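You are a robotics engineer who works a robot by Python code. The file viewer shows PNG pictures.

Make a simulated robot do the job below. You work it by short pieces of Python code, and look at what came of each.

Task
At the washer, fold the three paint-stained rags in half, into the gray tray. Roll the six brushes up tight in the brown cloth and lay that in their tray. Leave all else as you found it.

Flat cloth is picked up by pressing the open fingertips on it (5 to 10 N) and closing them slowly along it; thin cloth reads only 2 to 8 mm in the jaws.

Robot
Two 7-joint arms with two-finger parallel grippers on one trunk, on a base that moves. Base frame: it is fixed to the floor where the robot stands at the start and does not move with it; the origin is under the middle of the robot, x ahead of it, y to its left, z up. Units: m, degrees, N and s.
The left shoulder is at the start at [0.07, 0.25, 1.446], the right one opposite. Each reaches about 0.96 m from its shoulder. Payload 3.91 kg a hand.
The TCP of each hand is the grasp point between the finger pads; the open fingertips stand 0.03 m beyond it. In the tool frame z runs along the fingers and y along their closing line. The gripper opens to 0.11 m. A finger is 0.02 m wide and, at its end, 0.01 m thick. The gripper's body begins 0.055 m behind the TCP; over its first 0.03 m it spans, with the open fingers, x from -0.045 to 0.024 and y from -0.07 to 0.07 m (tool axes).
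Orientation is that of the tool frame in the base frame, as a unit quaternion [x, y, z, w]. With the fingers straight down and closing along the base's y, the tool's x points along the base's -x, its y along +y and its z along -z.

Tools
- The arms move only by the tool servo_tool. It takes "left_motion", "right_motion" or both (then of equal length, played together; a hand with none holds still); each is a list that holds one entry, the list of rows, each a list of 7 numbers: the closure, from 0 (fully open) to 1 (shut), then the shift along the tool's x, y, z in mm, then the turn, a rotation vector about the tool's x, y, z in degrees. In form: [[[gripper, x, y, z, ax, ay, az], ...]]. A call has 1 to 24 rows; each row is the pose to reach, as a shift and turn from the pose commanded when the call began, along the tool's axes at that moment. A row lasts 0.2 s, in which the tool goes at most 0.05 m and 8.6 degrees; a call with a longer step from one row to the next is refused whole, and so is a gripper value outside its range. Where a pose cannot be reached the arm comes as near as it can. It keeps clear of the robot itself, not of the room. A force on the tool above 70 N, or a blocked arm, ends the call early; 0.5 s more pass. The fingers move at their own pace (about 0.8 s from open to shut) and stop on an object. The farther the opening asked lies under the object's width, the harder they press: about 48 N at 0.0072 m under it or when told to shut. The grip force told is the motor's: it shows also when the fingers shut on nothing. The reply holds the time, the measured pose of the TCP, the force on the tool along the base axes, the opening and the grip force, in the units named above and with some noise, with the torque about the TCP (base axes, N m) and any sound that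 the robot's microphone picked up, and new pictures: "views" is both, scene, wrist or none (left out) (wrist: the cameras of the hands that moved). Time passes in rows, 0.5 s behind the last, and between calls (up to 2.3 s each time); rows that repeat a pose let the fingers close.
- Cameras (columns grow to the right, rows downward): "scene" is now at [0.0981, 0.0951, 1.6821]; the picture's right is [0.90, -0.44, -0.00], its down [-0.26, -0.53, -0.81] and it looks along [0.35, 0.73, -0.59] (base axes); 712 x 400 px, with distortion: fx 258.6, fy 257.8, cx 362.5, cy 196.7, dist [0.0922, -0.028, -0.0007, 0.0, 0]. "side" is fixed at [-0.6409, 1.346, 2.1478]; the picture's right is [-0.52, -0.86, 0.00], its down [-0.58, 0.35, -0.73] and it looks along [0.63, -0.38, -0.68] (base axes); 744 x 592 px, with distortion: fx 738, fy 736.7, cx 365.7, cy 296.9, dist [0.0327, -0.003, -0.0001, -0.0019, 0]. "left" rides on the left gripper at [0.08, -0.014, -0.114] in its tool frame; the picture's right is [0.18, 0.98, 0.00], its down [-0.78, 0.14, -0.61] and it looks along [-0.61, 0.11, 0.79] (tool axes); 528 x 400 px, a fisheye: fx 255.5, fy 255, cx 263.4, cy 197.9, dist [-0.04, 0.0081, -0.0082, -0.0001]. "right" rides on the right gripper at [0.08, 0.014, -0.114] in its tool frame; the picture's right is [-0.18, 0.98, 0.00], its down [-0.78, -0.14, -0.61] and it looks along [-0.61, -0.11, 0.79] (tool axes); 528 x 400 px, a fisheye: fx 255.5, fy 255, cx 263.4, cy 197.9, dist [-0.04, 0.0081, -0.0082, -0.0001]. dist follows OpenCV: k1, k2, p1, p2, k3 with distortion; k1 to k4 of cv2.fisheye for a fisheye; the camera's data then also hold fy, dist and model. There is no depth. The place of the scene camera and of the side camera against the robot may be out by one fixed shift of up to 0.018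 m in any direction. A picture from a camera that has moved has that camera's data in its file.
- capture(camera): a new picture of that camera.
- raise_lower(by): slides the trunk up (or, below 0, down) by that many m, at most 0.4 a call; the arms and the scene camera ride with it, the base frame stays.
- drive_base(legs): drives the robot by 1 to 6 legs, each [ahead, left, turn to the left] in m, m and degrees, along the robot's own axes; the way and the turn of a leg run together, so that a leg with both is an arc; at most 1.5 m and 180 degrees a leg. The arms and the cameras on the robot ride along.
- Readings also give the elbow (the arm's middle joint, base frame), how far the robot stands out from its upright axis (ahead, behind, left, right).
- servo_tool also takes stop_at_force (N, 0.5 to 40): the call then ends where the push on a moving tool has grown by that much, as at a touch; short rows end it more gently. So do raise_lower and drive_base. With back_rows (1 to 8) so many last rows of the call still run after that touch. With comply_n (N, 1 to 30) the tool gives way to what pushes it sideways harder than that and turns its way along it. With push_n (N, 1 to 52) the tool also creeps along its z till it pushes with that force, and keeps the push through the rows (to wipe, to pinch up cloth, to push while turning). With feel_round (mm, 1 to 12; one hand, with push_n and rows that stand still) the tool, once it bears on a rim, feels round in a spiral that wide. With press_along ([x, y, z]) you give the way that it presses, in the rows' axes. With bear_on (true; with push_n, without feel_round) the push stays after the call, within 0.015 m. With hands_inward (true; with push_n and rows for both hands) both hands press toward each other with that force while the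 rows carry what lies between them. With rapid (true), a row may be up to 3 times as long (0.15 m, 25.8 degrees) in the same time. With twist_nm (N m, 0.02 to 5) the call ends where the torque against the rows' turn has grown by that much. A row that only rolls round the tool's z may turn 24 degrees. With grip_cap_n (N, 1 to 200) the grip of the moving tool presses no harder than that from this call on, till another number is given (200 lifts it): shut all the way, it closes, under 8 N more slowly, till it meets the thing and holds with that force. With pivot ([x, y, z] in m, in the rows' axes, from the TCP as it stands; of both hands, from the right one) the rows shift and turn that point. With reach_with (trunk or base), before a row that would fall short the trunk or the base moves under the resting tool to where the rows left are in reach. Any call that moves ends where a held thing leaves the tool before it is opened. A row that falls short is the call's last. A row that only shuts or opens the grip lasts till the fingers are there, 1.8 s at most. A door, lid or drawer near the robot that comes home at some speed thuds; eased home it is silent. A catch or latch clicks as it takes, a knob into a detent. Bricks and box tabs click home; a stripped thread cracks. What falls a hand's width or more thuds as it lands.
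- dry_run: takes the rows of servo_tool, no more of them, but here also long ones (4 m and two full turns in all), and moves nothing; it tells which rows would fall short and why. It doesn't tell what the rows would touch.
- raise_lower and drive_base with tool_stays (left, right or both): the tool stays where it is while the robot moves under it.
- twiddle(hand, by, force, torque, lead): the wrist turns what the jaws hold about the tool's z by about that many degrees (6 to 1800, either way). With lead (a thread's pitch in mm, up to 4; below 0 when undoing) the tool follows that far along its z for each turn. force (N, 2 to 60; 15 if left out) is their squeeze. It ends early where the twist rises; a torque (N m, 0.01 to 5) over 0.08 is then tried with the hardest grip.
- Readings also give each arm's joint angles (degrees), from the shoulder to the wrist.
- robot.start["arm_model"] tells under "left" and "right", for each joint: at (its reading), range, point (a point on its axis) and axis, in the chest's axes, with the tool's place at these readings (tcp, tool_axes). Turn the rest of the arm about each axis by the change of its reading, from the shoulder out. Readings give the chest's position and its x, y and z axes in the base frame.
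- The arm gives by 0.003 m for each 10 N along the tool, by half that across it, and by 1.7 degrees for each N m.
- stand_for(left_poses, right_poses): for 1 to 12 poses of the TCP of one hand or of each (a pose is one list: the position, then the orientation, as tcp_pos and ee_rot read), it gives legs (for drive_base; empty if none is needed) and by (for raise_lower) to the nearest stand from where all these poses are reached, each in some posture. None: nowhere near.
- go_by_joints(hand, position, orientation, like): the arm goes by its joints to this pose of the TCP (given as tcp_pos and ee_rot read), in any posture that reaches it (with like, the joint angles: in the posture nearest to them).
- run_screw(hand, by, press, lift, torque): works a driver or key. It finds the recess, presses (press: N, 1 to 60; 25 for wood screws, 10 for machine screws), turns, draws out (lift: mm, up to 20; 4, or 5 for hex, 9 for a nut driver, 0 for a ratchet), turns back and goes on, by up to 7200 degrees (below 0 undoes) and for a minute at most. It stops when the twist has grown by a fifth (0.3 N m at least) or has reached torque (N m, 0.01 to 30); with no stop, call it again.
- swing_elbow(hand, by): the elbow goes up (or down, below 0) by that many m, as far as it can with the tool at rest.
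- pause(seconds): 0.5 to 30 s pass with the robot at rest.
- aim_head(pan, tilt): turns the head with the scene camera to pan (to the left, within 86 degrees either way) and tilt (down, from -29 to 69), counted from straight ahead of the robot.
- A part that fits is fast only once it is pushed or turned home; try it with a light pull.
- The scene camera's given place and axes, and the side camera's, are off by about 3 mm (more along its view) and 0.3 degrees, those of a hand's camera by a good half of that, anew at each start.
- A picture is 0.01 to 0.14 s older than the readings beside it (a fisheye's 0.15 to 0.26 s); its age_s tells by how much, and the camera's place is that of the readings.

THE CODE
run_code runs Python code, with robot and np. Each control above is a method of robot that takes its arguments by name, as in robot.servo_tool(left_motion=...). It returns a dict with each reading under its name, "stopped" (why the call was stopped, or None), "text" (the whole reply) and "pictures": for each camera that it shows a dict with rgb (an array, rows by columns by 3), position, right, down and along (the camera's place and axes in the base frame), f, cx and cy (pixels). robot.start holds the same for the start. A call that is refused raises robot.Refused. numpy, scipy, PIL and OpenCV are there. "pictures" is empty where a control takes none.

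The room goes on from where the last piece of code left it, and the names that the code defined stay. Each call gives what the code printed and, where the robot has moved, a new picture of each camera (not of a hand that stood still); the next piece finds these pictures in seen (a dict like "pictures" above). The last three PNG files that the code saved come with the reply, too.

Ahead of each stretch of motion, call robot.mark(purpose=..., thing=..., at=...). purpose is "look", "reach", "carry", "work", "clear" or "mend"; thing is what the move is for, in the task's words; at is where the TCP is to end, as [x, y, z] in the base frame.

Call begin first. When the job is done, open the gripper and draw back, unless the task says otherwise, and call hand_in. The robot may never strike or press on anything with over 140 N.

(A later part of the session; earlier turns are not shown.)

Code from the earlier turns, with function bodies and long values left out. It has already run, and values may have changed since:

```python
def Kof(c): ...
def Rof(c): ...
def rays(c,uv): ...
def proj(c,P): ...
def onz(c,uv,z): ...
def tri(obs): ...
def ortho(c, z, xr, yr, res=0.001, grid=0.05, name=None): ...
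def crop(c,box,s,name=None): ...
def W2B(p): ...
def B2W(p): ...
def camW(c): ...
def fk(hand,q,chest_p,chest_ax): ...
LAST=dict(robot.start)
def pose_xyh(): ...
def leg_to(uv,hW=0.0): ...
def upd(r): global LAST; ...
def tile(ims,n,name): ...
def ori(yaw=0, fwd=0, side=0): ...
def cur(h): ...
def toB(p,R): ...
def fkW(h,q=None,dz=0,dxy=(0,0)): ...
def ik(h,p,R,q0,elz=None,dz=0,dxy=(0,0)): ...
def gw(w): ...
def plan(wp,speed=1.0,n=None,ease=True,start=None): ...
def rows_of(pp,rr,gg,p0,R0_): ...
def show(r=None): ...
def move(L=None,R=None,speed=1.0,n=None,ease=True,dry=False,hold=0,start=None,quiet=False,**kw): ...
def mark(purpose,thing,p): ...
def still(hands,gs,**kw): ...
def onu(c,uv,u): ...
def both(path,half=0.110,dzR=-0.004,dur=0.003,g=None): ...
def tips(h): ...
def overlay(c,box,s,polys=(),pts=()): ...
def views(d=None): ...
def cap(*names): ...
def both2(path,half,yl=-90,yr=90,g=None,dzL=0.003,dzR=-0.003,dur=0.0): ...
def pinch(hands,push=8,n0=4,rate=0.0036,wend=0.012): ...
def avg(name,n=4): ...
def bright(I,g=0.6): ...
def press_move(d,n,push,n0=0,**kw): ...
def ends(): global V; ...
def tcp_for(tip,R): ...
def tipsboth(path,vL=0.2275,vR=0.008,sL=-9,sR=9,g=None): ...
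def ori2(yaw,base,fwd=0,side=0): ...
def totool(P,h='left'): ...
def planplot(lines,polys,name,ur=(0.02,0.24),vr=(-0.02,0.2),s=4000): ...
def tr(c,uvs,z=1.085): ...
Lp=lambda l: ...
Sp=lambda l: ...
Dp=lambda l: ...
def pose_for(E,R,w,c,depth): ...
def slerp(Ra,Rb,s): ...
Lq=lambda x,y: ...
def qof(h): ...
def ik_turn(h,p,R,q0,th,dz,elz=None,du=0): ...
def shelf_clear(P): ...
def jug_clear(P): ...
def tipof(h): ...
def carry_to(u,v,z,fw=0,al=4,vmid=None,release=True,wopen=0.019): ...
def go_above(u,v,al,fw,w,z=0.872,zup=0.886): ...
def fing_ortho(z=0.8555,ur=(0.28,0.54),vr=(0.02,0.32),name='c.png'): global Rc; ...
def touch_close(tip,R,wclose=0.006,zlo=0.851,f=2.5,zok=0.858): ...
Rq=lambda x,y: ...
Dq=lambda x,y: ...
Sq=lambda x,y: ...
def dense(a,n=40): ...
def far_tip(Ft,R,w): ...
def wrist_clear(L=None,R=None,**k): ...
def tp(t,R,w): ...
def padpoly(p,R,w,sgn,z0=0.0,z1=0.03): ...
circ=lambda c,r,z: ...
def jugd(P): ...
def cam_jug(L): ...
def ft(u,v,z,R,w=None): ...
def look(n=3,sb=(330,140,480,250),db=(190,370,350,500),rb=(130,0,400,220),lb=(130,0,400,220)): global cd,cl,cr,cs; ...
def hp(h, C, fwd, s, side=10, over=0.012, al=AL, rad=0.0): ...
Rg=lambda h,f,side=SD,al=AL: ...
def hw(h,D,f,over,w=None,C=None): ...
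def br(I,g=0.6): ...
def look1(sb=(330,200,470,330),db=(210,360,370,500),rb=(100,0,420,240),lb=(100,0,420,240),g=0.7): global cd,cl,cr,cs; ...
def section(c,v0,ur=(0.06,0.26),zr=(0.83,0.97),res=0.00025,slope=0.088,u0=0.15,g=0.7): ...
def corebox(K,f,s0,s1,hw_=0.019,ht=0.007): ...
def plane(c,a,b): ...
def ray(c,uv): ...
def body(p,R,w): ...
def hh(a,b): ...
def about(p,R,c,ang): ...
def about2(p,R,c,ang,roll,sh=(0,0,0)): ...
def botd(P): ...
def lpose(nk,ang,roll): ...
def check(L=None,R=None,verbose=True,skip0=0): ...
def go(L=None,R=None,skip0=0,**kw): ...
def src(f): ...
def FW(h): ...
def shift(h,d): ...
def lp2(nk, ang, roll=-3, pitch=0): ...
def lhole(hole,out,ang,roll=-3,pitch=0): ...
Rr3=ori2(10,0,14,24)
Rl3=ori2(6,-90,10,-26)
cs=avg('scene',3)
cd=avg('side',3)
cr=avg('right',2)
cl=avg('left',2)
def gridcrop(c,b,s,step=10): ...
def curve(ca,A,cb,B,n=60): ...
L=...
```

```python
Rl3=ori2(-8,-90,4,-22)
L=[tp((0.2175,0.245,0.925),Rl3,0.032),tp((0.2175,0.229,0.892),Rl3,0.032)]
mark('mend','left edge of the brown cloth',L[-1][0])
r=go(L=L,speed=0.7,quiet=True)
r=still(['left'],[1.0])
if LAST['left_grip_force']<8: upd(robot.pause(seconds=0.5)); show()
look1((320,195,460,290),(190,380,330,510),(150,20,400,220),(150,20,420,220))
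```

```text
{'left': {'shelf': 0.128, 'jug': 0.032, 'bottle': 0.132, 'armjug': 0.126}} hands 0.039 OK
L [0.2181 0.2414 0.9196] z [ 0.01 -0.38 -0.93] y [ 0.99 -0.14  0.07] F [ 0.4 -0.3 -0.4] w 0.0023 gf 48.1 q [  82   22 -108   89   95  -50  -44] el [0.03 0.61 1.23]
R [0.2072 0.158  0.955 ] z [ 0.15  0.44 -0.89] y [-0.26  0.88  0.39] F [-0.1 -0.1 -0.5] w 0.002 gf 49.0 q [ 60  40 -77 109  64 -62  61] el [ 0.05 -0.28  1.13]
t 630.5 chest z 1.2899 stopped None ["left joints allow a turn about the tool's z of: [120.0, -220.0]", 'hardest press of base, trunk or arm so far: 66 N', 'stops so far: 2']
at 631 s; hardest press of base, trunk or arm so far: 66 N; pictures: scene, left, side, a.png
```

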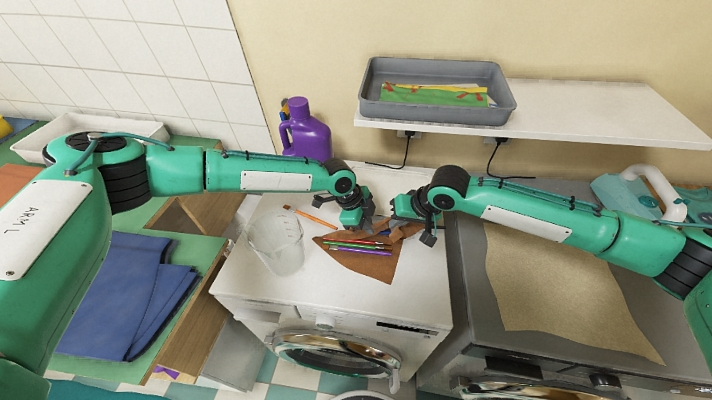

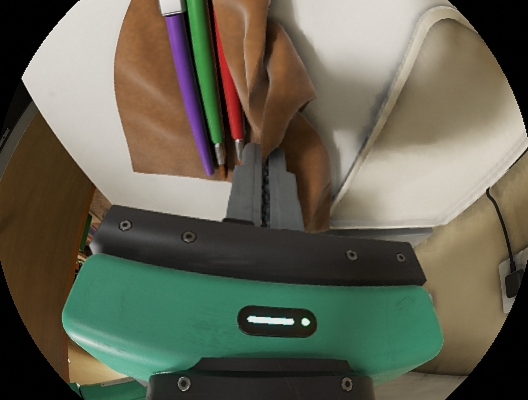

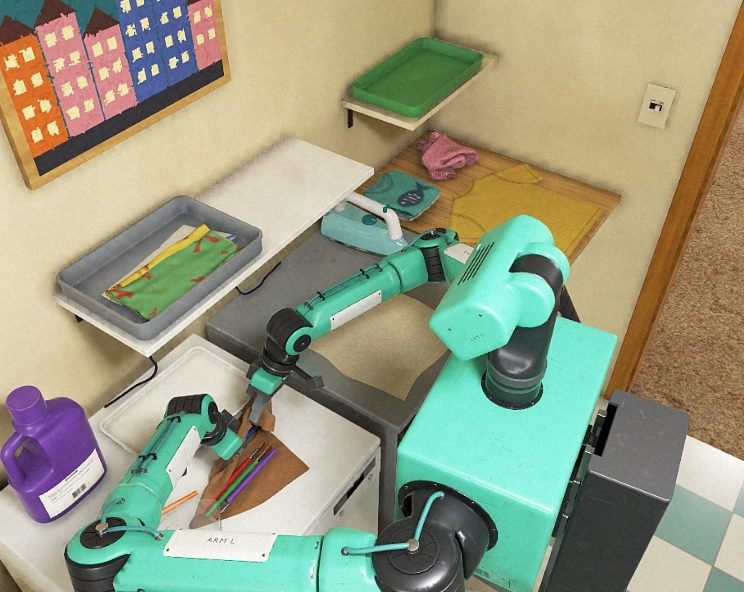

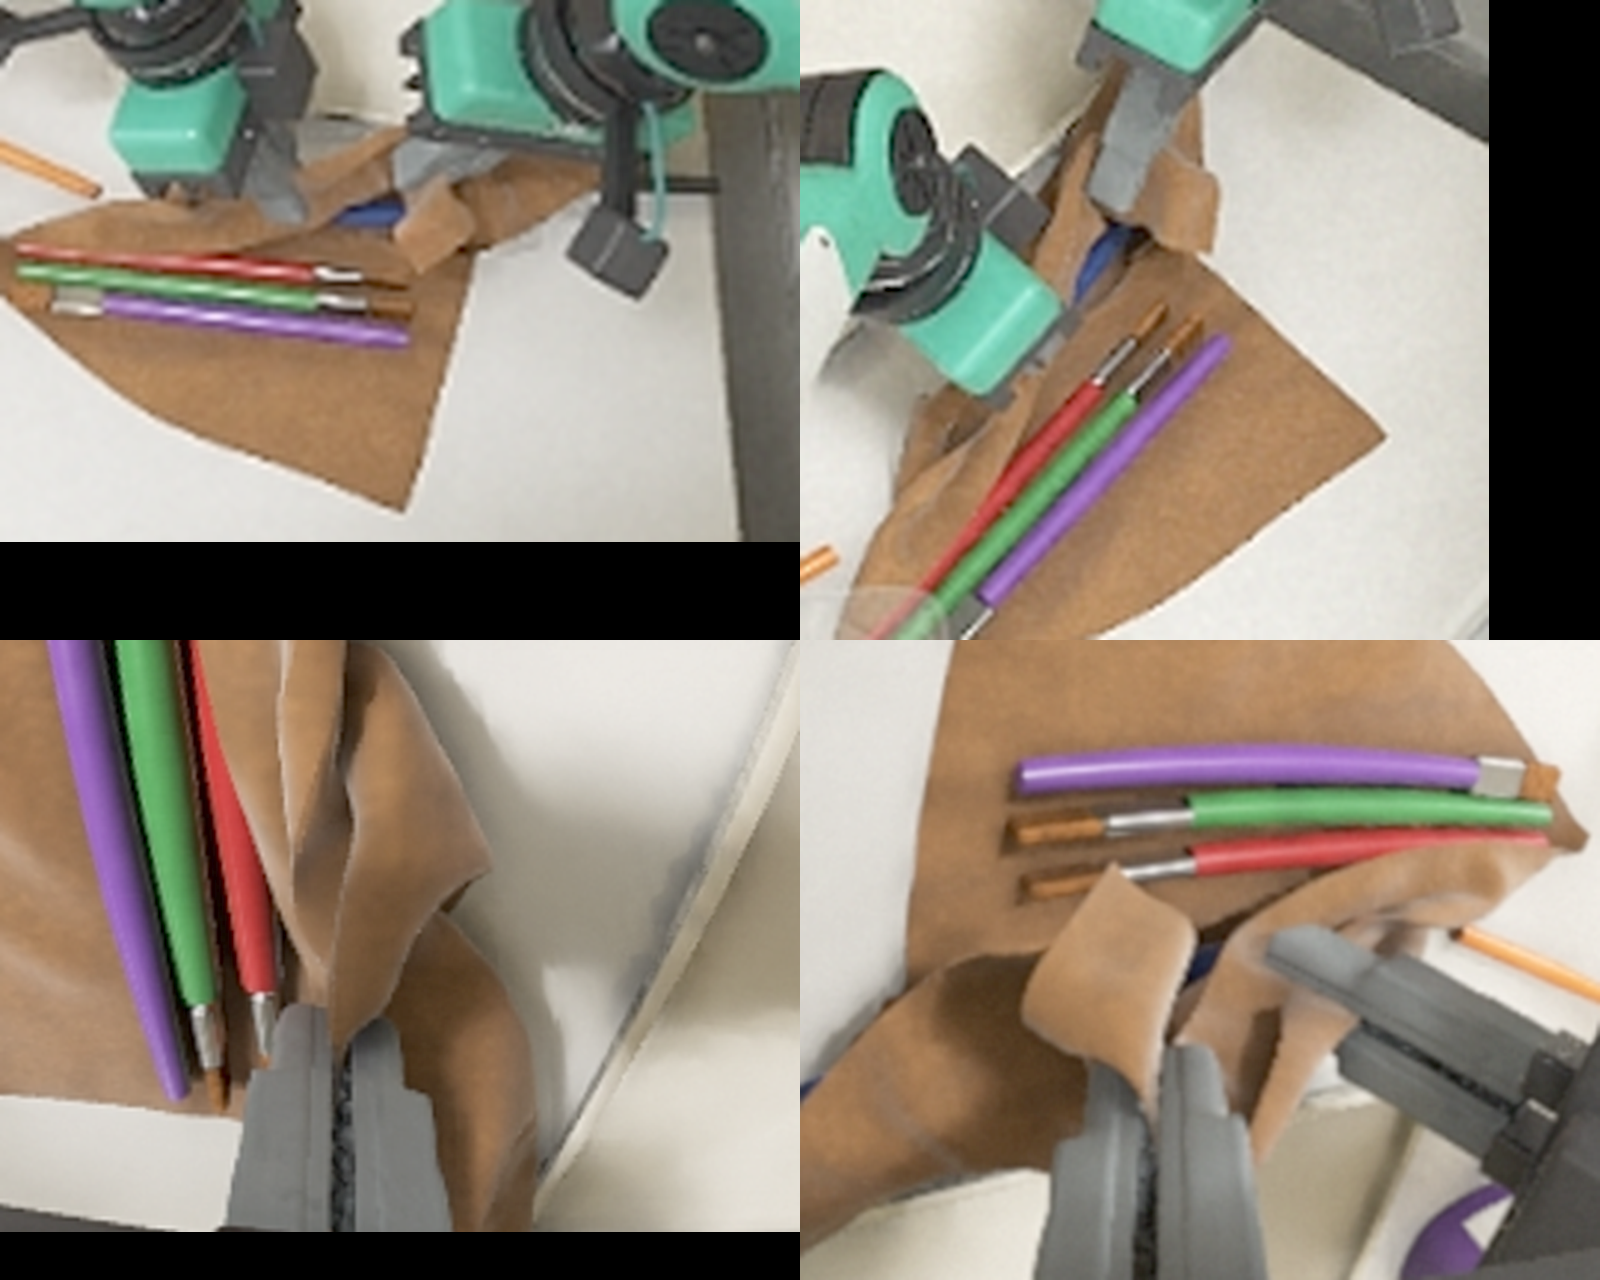

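```python
print(onz(cs,(445.5,227),0.858), onz(cr,(75,211),0.856), onz(cr,(115,203),0.858))
r=still(['right'],[gw(0.02)])
Rb=ori2(-6,90,20,8)
R=[ft(0.208,0.155,0.965,Rr3,0.024),ft(0.235,0.09,0.96,slerp(Rr3,Rb,0.55),0.03),ft(0.252,0.028,0.915,Rb,0.032)]
mark('mend','black brush caught in the brown cloth',R[-1][0])
r=go(R=R,speed=1.0)
look1((320,195,470,290),(190,350,330,510),(150,20,400,220),(130,20,420,260))
```

```text
[[0.283  0.0111 0.858 ]] [[0.2758 0.0087 0.856 ]] [[0.2796 0.0538 0.858 ]]
L [0.218  0.2414 0.9195] z [ 0.01 -0.38 -0.93] y [ 0.99 -0.14  0.07] F [ 0.5 -0.3 -0.5] w 0.0023 gf 47.7 q [  82   22 -108   89   95  -50  -44] el [0.03 0.61 1.23]
R [0.206  0.1586 0.955 ] z [ 0.15  0.44 -0.89] y [-0.26  0.88  0.39] F [-0.3 -0.3 -0.3] w 0.02 gf 0.0 q [ 60  40 -77 109  64 -62  61] el [ 0.05 -0.28  1.13]
t 631.1 chest z 1.2899 stopped None ["right joints allow a turn about the tool's z of: [160.0, -260.0]", 'hardest press of base, trunk or arm so far: 66 N', 'stops so far: 2']
{'right': {'shelf': 0.122, 'jug': 0.199, 'bottle': 0.275, 'armjug': 0.348}} hands 0.042 OK
L [0.218  0.2411 0.9195] z [ 0.01 -0.38 -0.93] y [ 0.99 -0.14  0.07] F [ 0.8  0.2 -0.5] w 0.0023 gf 48.4 q [  82   22 -108   89   95  -50  -44] el [0.03 0.61 1.23]
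R [0.2422 0.0241 0.9423] z [ 0.35  0.1  -0.93] y [-0.94  0.1  -0.34] F [-0.  -0.3 -0.4] w 0.031 gf 0.0 q [ 71  51 -92 112  53 -67  -8] el [ 0.04 -0.33  1.2 ]
t 634.7 chest z 1.2892 stopped None ["right joints allow a turn about the tool's z of: [250.0, -190.0]", 'hardest press of base, trunk or arm so far: 66 N', 'stops so far: 2']
at 635 s; hardest press of base, trunk or arm so far: 66 N; pictures: scene, right, side, a.png
```

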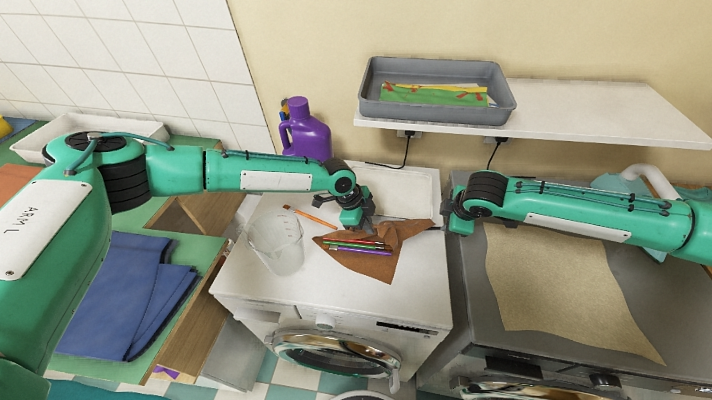

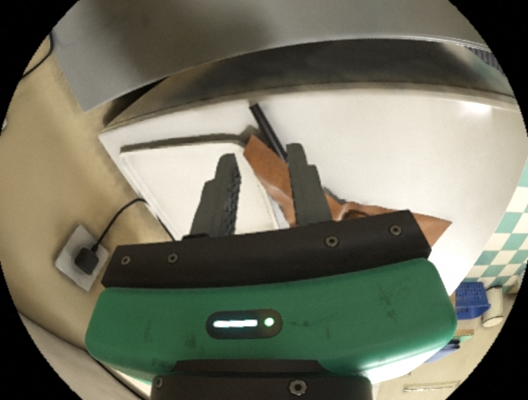

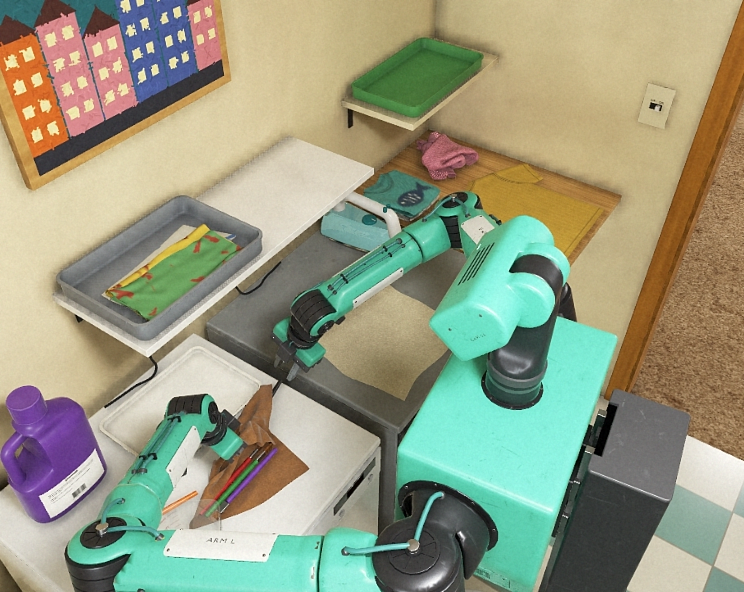

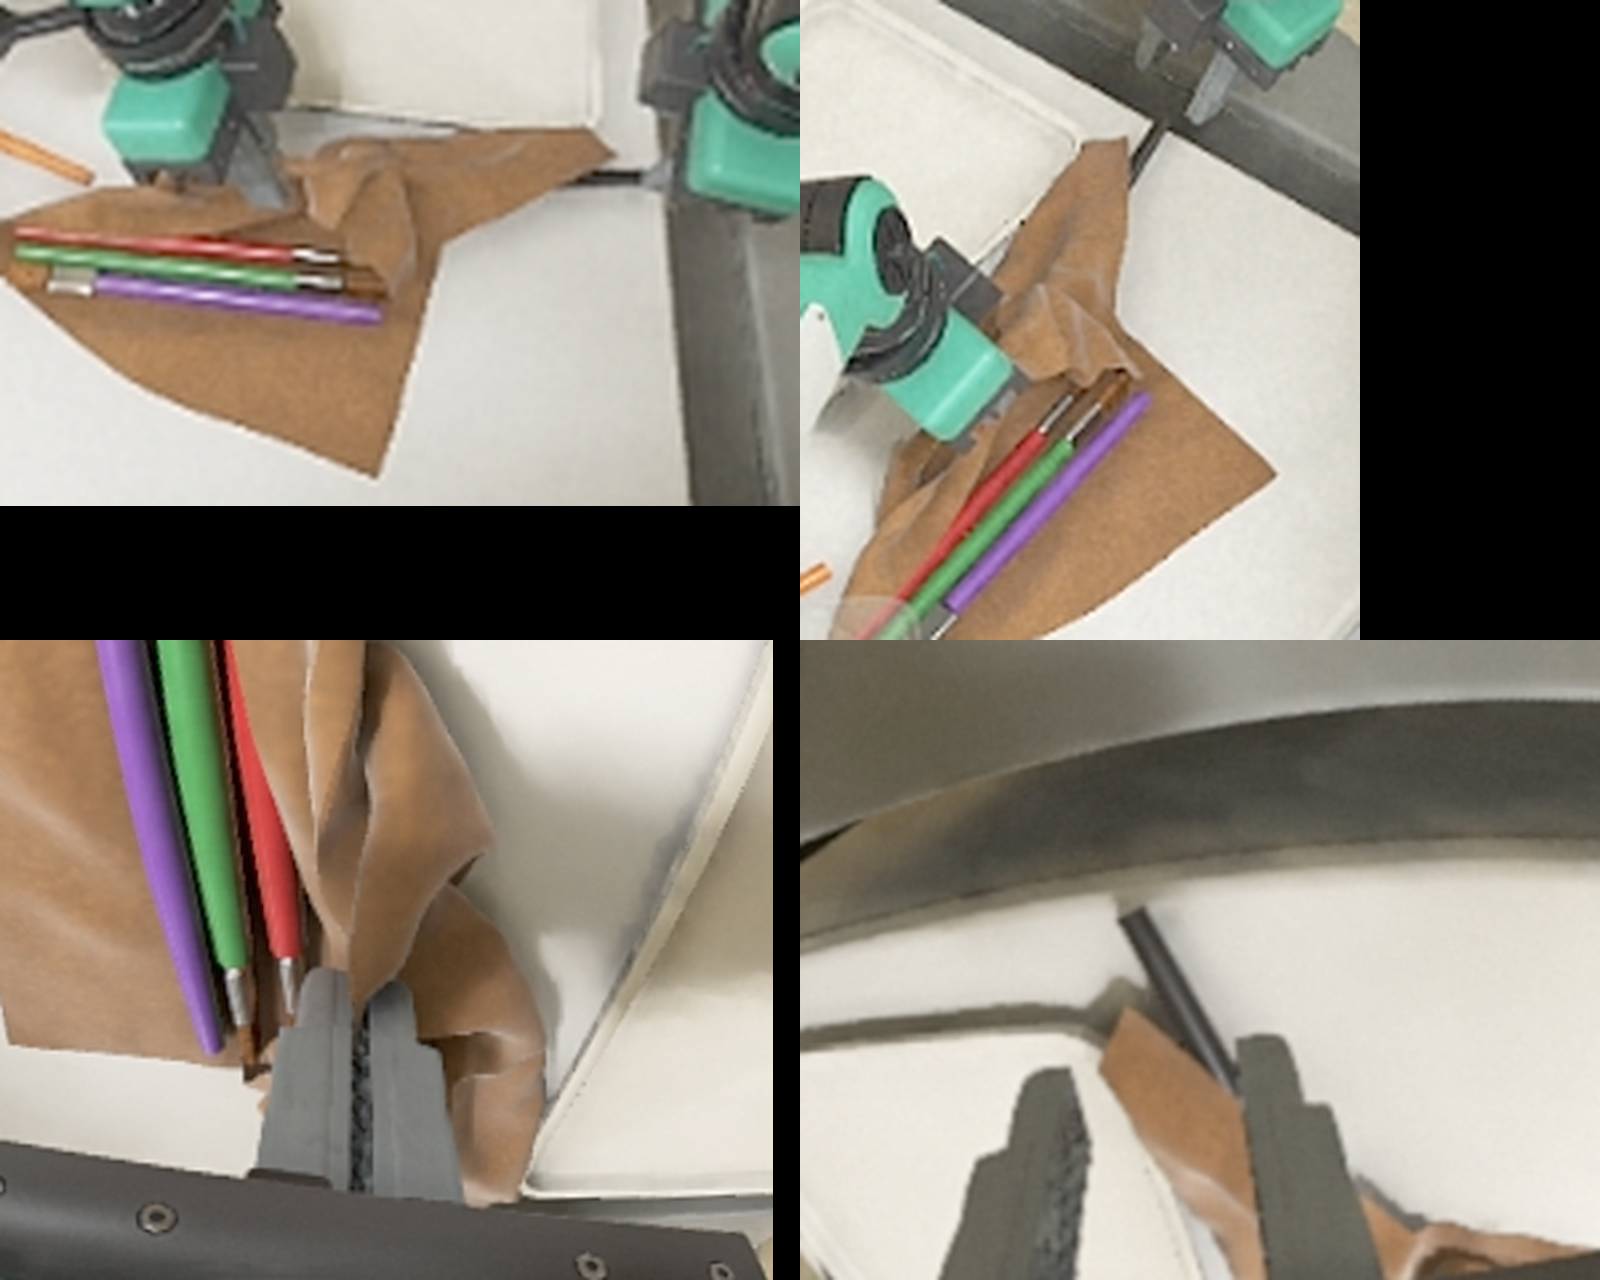

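```python
print(tri([(cr,(252.5,104.5)),(cd,(280,380.5))]))
for z in (0.854,0.86): print(z,onz(cr,(252.5,104.5),z),onz(cr,(266,128),z),onz(cr,(282,154),z),'corner',onz(cr,(251,135),z+0.008))
print(onz(cs,(428,228.5),0.858),onz(cs,(440,228.3),0.858),onz(cd,(280,380.5),0.858),onz(cd,(274,392),0.858))
tile([br(ortho(cr,0.856,(0.2,0.34),(-0.02,0.12),0.0002,0.02),0.7),br(ortho(cd,0.858,(0.2,0.34),(-0.02,0.12),0.0002,0.02),0.7)],2,'a.png')
```

```text
(array([0.2833, 0.0151, 0.8532]), [0.0029, 0.0029])
0.854 [[0.2796 0.014  0.854 ]] [[0.2745 0.0383 0.854 ]] [[0.2669 0.0674 0.854 ]] corner [[0.2864 0.0395 0.862 ]]
0.86 [[0.2764 0.0113 0.86  ]] [[0.2715 0.0348 0.86  ]] [[0.2642 0.0629 0.86  ]] corner [[0.2829 0.0358 0.868 ]]
[[0.2694 0.0627 0.858 ]] [[0.2753 0.0275 0.858 ]] [[0.2837 0.0174 0.858 ]] [[0.2732 0.0512 0.858 ]]
at 635 s; hardest press of base, trunk or arm so far: 66 N; pictures: a.png
```

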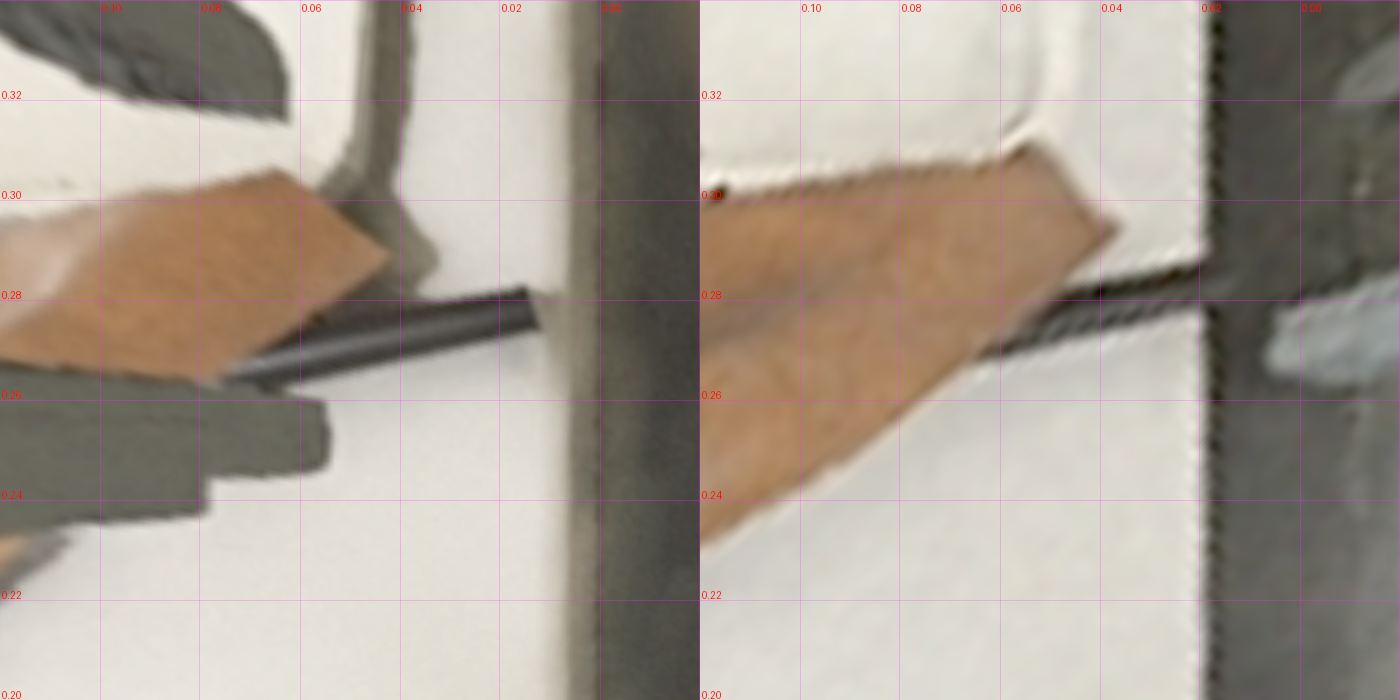

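```python
Rb=ori2(12,90,6,4)
R=[ft(0.2765,0.022,0.868,Rb,0.028)]
mark('mend','black brush caught in the brown cloth',ft(0.2765,0.024,0.849,Rb)[0])
r=go(R=R,speed=0.8,quiet=True)
r=go(R=[ft(0.2765,0.0235,0.8485,Rb,0.028)],n=4,ease=False,stop_at_force=5)
print(tipof('right'))
r=still(['right'],[1.0])
if LAST['right_grip_force']<8: upd(robot.pause(seconds=0.5)); show()
look1((320,195,470,290),(190,350,330,510),(150,20,400,220),(130,20,420,260))
```

```text
{'right': {'shelf': 0.096, 'jug': 0.317, 'bottle': 0.336, 'armjug': 0.392}} hands 0.152 OK
{'right': {'shelf': 0.103, 'jug': 0.331, 'bottle': 0.335, 'armjug': 0.399}} hands 0.161 OK
L [0.218  0.2411 0.9197] z [ 0.01 -0.38 -0.93] y [ 0.99 -0.14  0.07] F [ 0.6 -0.1 -0.6] w 0.0023 gf 47.9 q [  82   22 -108   89   95  -50  -44] el [0.03 0.61 1.23]
R [0.2744 0.0208 0.8787] z [ 0.09  0.09 -0.99] y [-0.97 -0.2  -0.1 ] F [-0.2 -0.5  0.3] w 0.0281 gf 0.2 q [ 71  44 -96  93  72 -65 -40] el [ 0.07 -0.29  1.19]
t 637.7 chest z 1.2904 stopped None ["right joints allow a turn about the tool's z of: [220.0, -130.0]", 'hardest press of base, trunk or arm so far: 66 N', 'stops so far: 2']
[0.277  0.0234 0.8489]
L [0.2181 0.2413 0.9195] z [ 0.01 -0.38 -0.93] y [ 0.99 -0.14  0.07] F [ 1.  -0.  -0.6] w 0.0023 gf 48.0 q [  82   22 -108   89   95  -50  -44] el [0.03 0.61 1.23]
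R [0.2745 0.0212 0.8785] z [ 0.08  0.09 -0.99] y [-0.97 -0.21 -0.1 ] F [-0.4 -0.2 -0.1] w 0.0107 gf 48.2 q [ 71  44 -96  93  72 -65 -41] el [ 0.07 -0.29  1.19]
t 638.2 chest z 1.2903 stopped None ["right joints allow a turn about the tool's z of: [220.0, -130.0]", 'hardest press of base, trunk or arm so far: 66 N', 'stops so far: 2']
at 638 s; hardest press of base, trunk or arm so far: 66 N; pictures: scene, right, side, a.png
```

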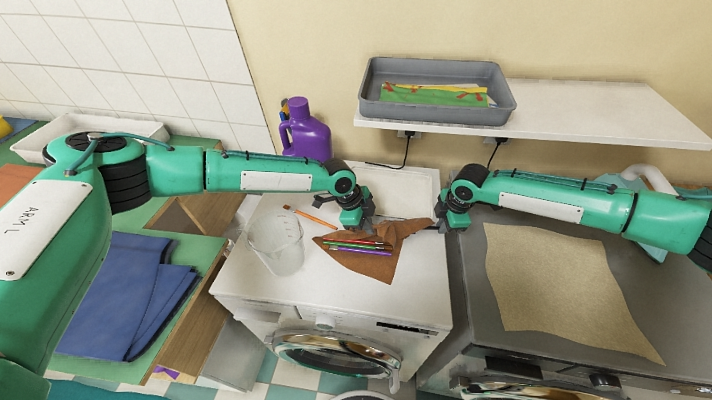

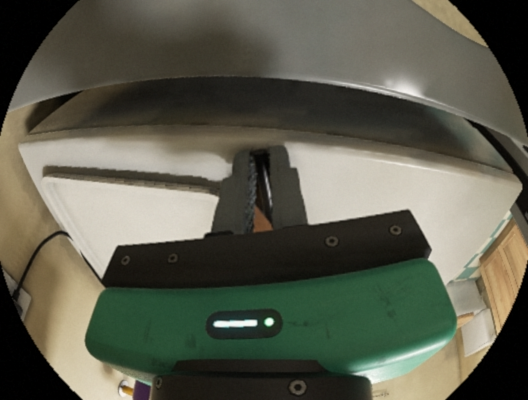

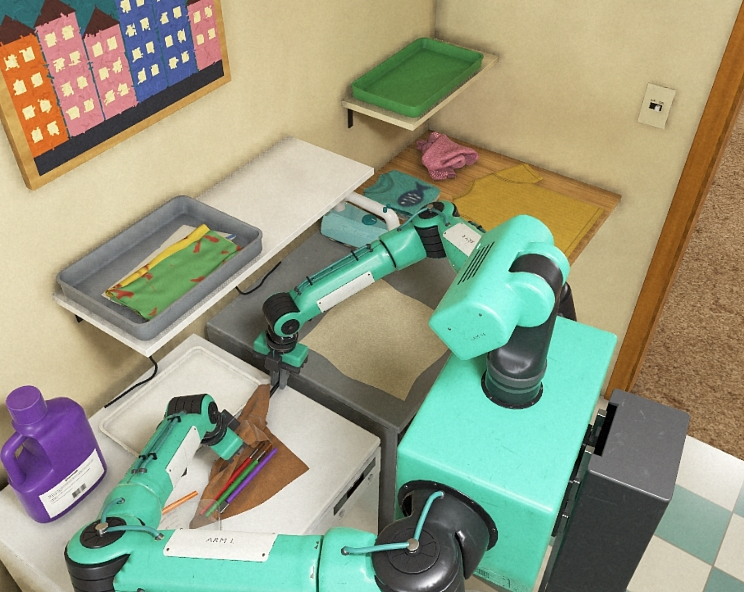

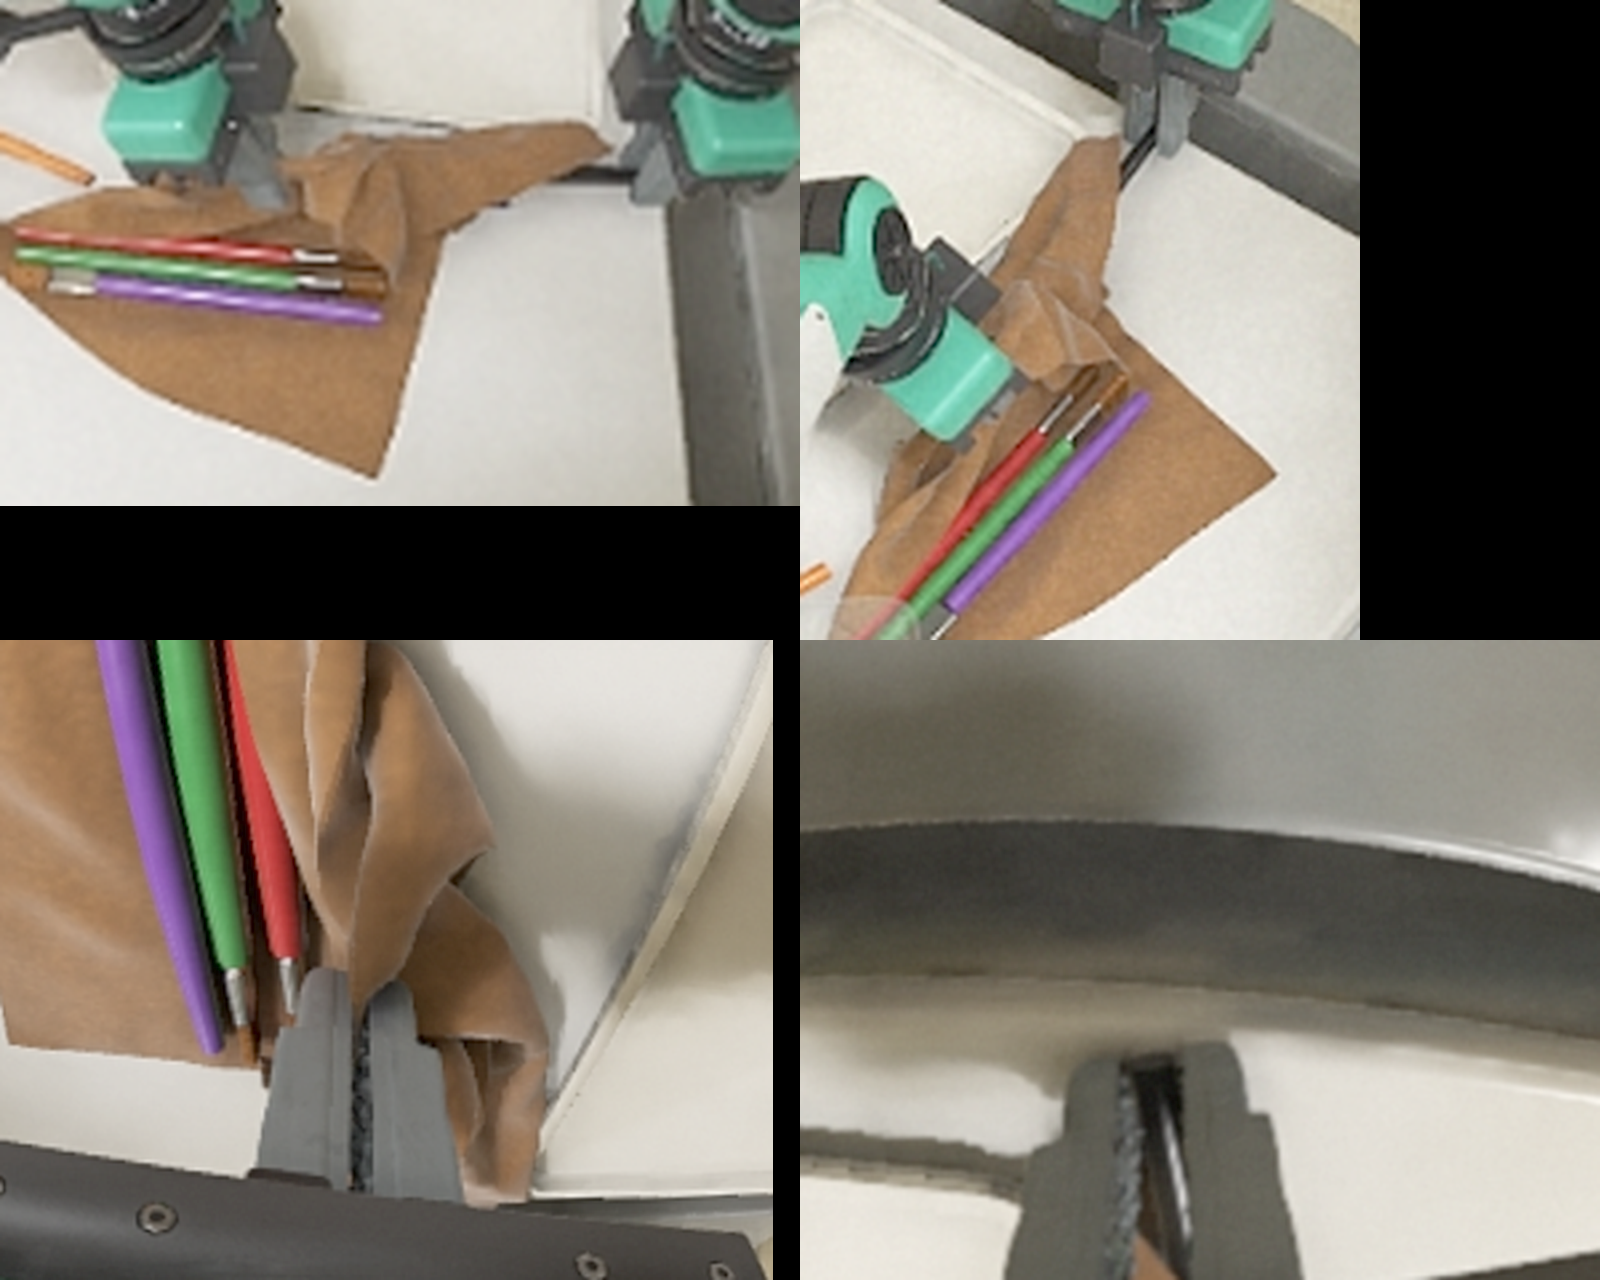

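```python
Rb2=ori2(5,90,8,4); Rl4=ori2(-10,-90,4,-16)
L=[tp((0.228,0.24,0.889),slerp(Rl3,Rl4,0.5),None),tp((0.24,0.275,0.884),Rl4,None),tp((0.24,0.295,0.884),Rl4,None)]
R=[ft(0.269,0.024,0.866,slerp(Rb,Rb2,0.5)),ft(0.263,0.018,0.872,Rb2),ft(0.264,0.0,0.872,Rb2)]
mark('mend','black brush caught in the brown cloth',R[-1][0])
r=go(L=L,R=R,n=18,ease=False,stop_at_force=26)
print(tipof('left'),tipof('right'))
look1((310,195,470,290),(180,350,330,520),(150,20,400,220),(130,60,420,260))
```

```text
{'left': {'shelf': 0.121, 'jug': 0.026, 'bottle': 0.098, 'armjug': 0.112}, 'right': {'shelf': 0.108, 'jug': 0.326, 'bottle': 0.34, 'armjug': 0.401}} hands 0.163 OK
L [0.2391 0.3038 0.9132] z [ 0.02 -0.29 -0.96] y [ 0.98 -0.17  0.07] F [ 0.4 -0.3 -0.5] w 0.0023 gf 48.3 q [  83   26 -109   86   95  -54  -50] el [0.02 0.63 1.24]
R [ 0.2602 -0.0024  0.9014] z [ 0.13  0.08 -0.99] y [-0.99 -0.09 -0.14] F [-0.3 -0.1 -0.3] w 0.0107 gf 48.2 q [ 72  49 -95 100  69 -66 -32] el [ 0.05 -0.32  1.2 ]
t 642.3 chest z 1.2906 stopped None ["left joints allow a turn about the tool's z of: [120.0, -240.0]", "right joints allow a turn about the tool's z of: [210.0, -140.0]", 'hardest press of base, trunk or arm so far: 66 N', 'stops so far: 2']
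[0.2398 0.2952 0.8845] [0.2641 0.0001 0.8718]
at 642 s; hardest press of base, trunk or arm so far: 66 N; pictures: scene, right, left, side, a.png
```

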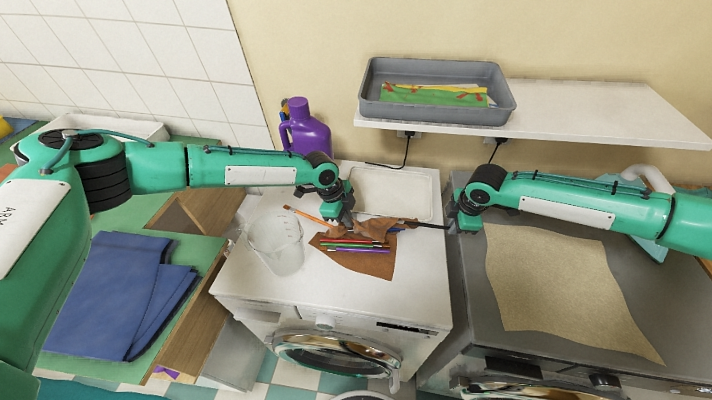

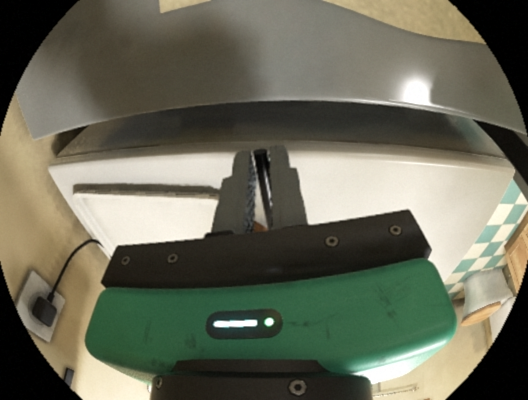

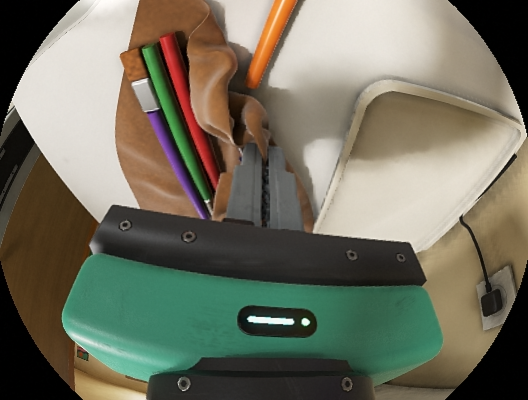

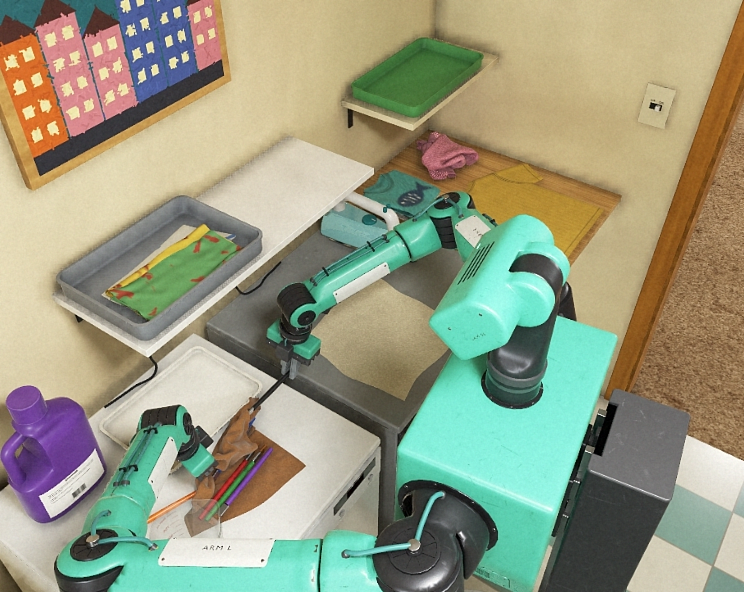

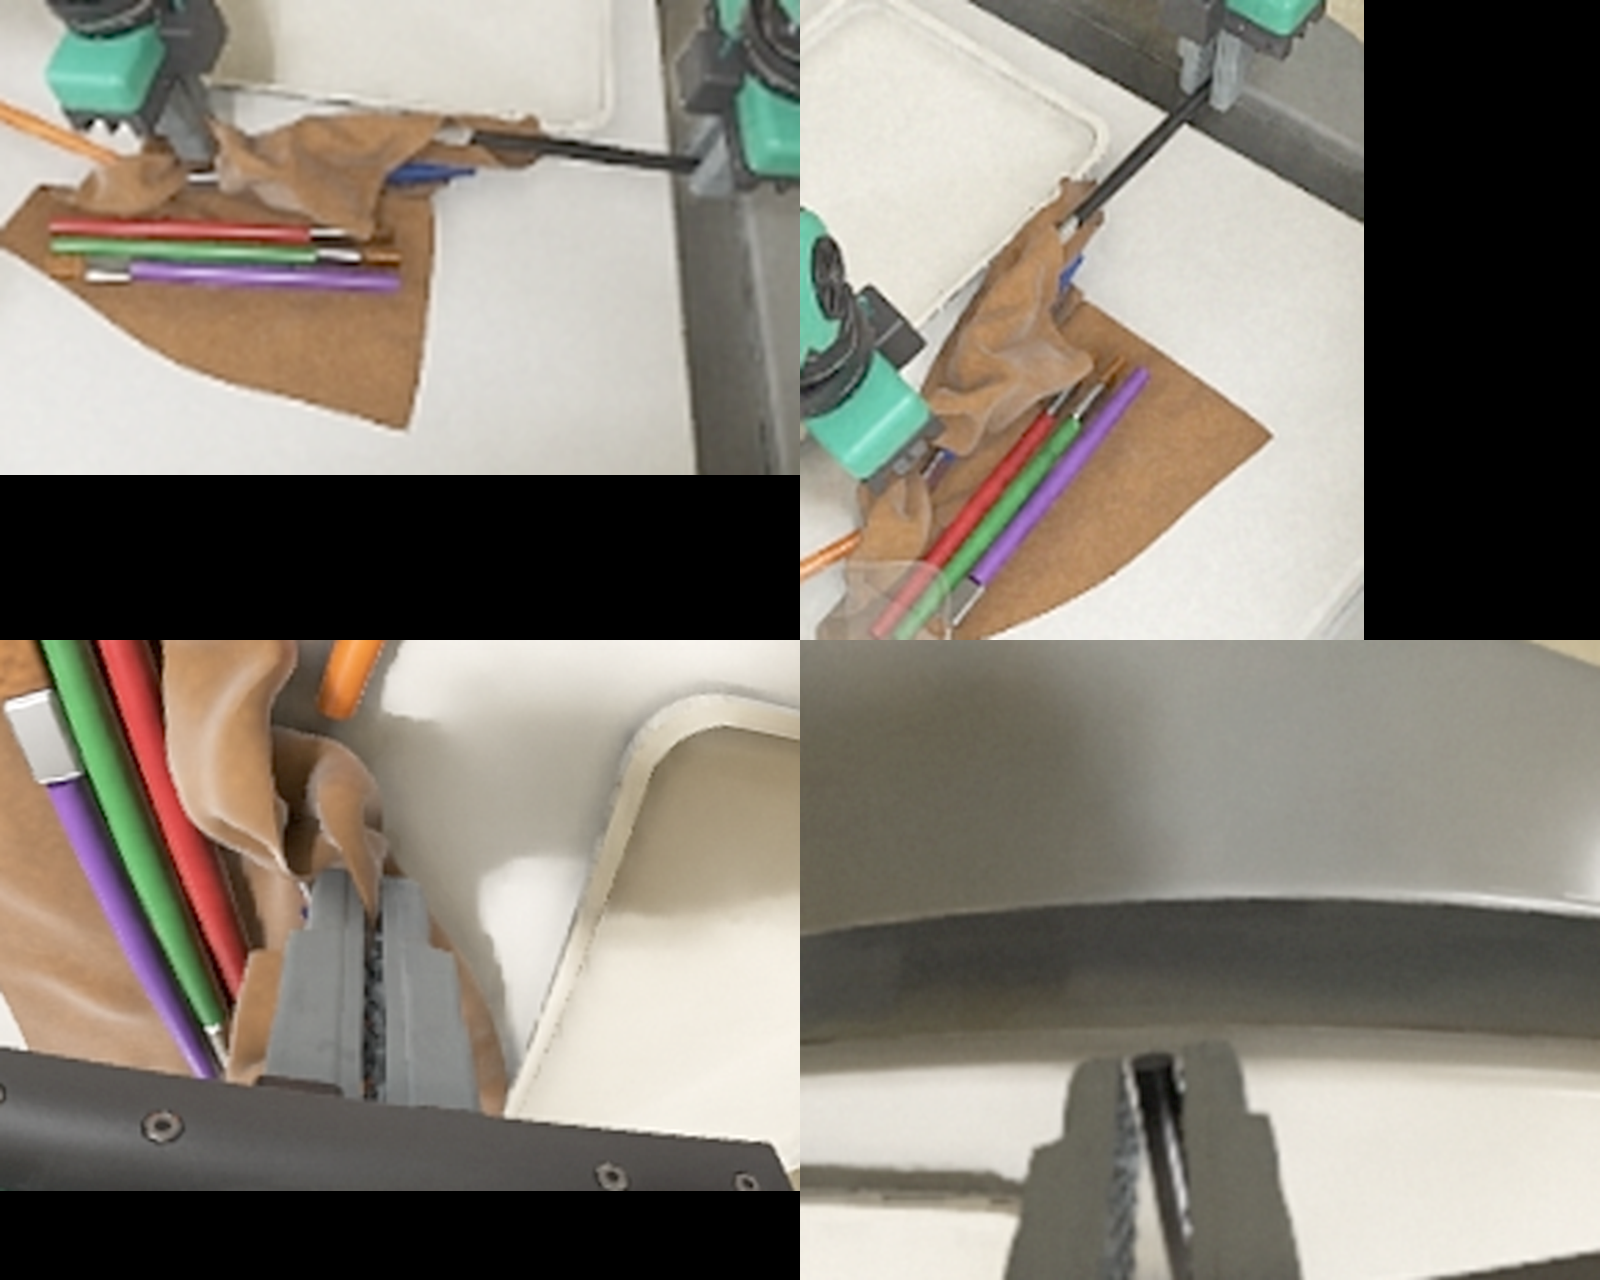

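```python
cs=avg('scene',3); cd=avg('side',3)
tile([gridcrop(cs,(305,205,455,290),6.5),gridcrop(cd,(190,360,320,540),5)],2,'a.png')
Rt1=ori2(0,90,28,4)
R=[ft(0.266,-0.05,0.884,ori2(3,90,14,4)),ft(0.32,-0.03,0.893,ori2(0,90,26,4)),ft(0.385,0.06,0.888,ori2(0,90,32,4)),ft(0.398,0.1,0.875,ori2(0,90,30,4)),ft(0.398,0.1005,0.8565,ori2(0,90,22,4))]
check(None,R); r=move(R=R,dry=True)
print('black neck',tri([(cs,(404.5,222.3)),(cd,(258,406))]))
```

```text
{'right': {'shelf': 0.087, 'jug': 0.286, 'bottle': 0.244, 'armjug': 0.334}} hands 0.145 OK
9 rows: every row is in reach
black neck (array([0.2351, 0.1389, 0.9241]), [0.0011, 0.0011])
at 642 s; hardest press of base, trunk or arm so far: 66 N; pictures: scene, side, a.png
```

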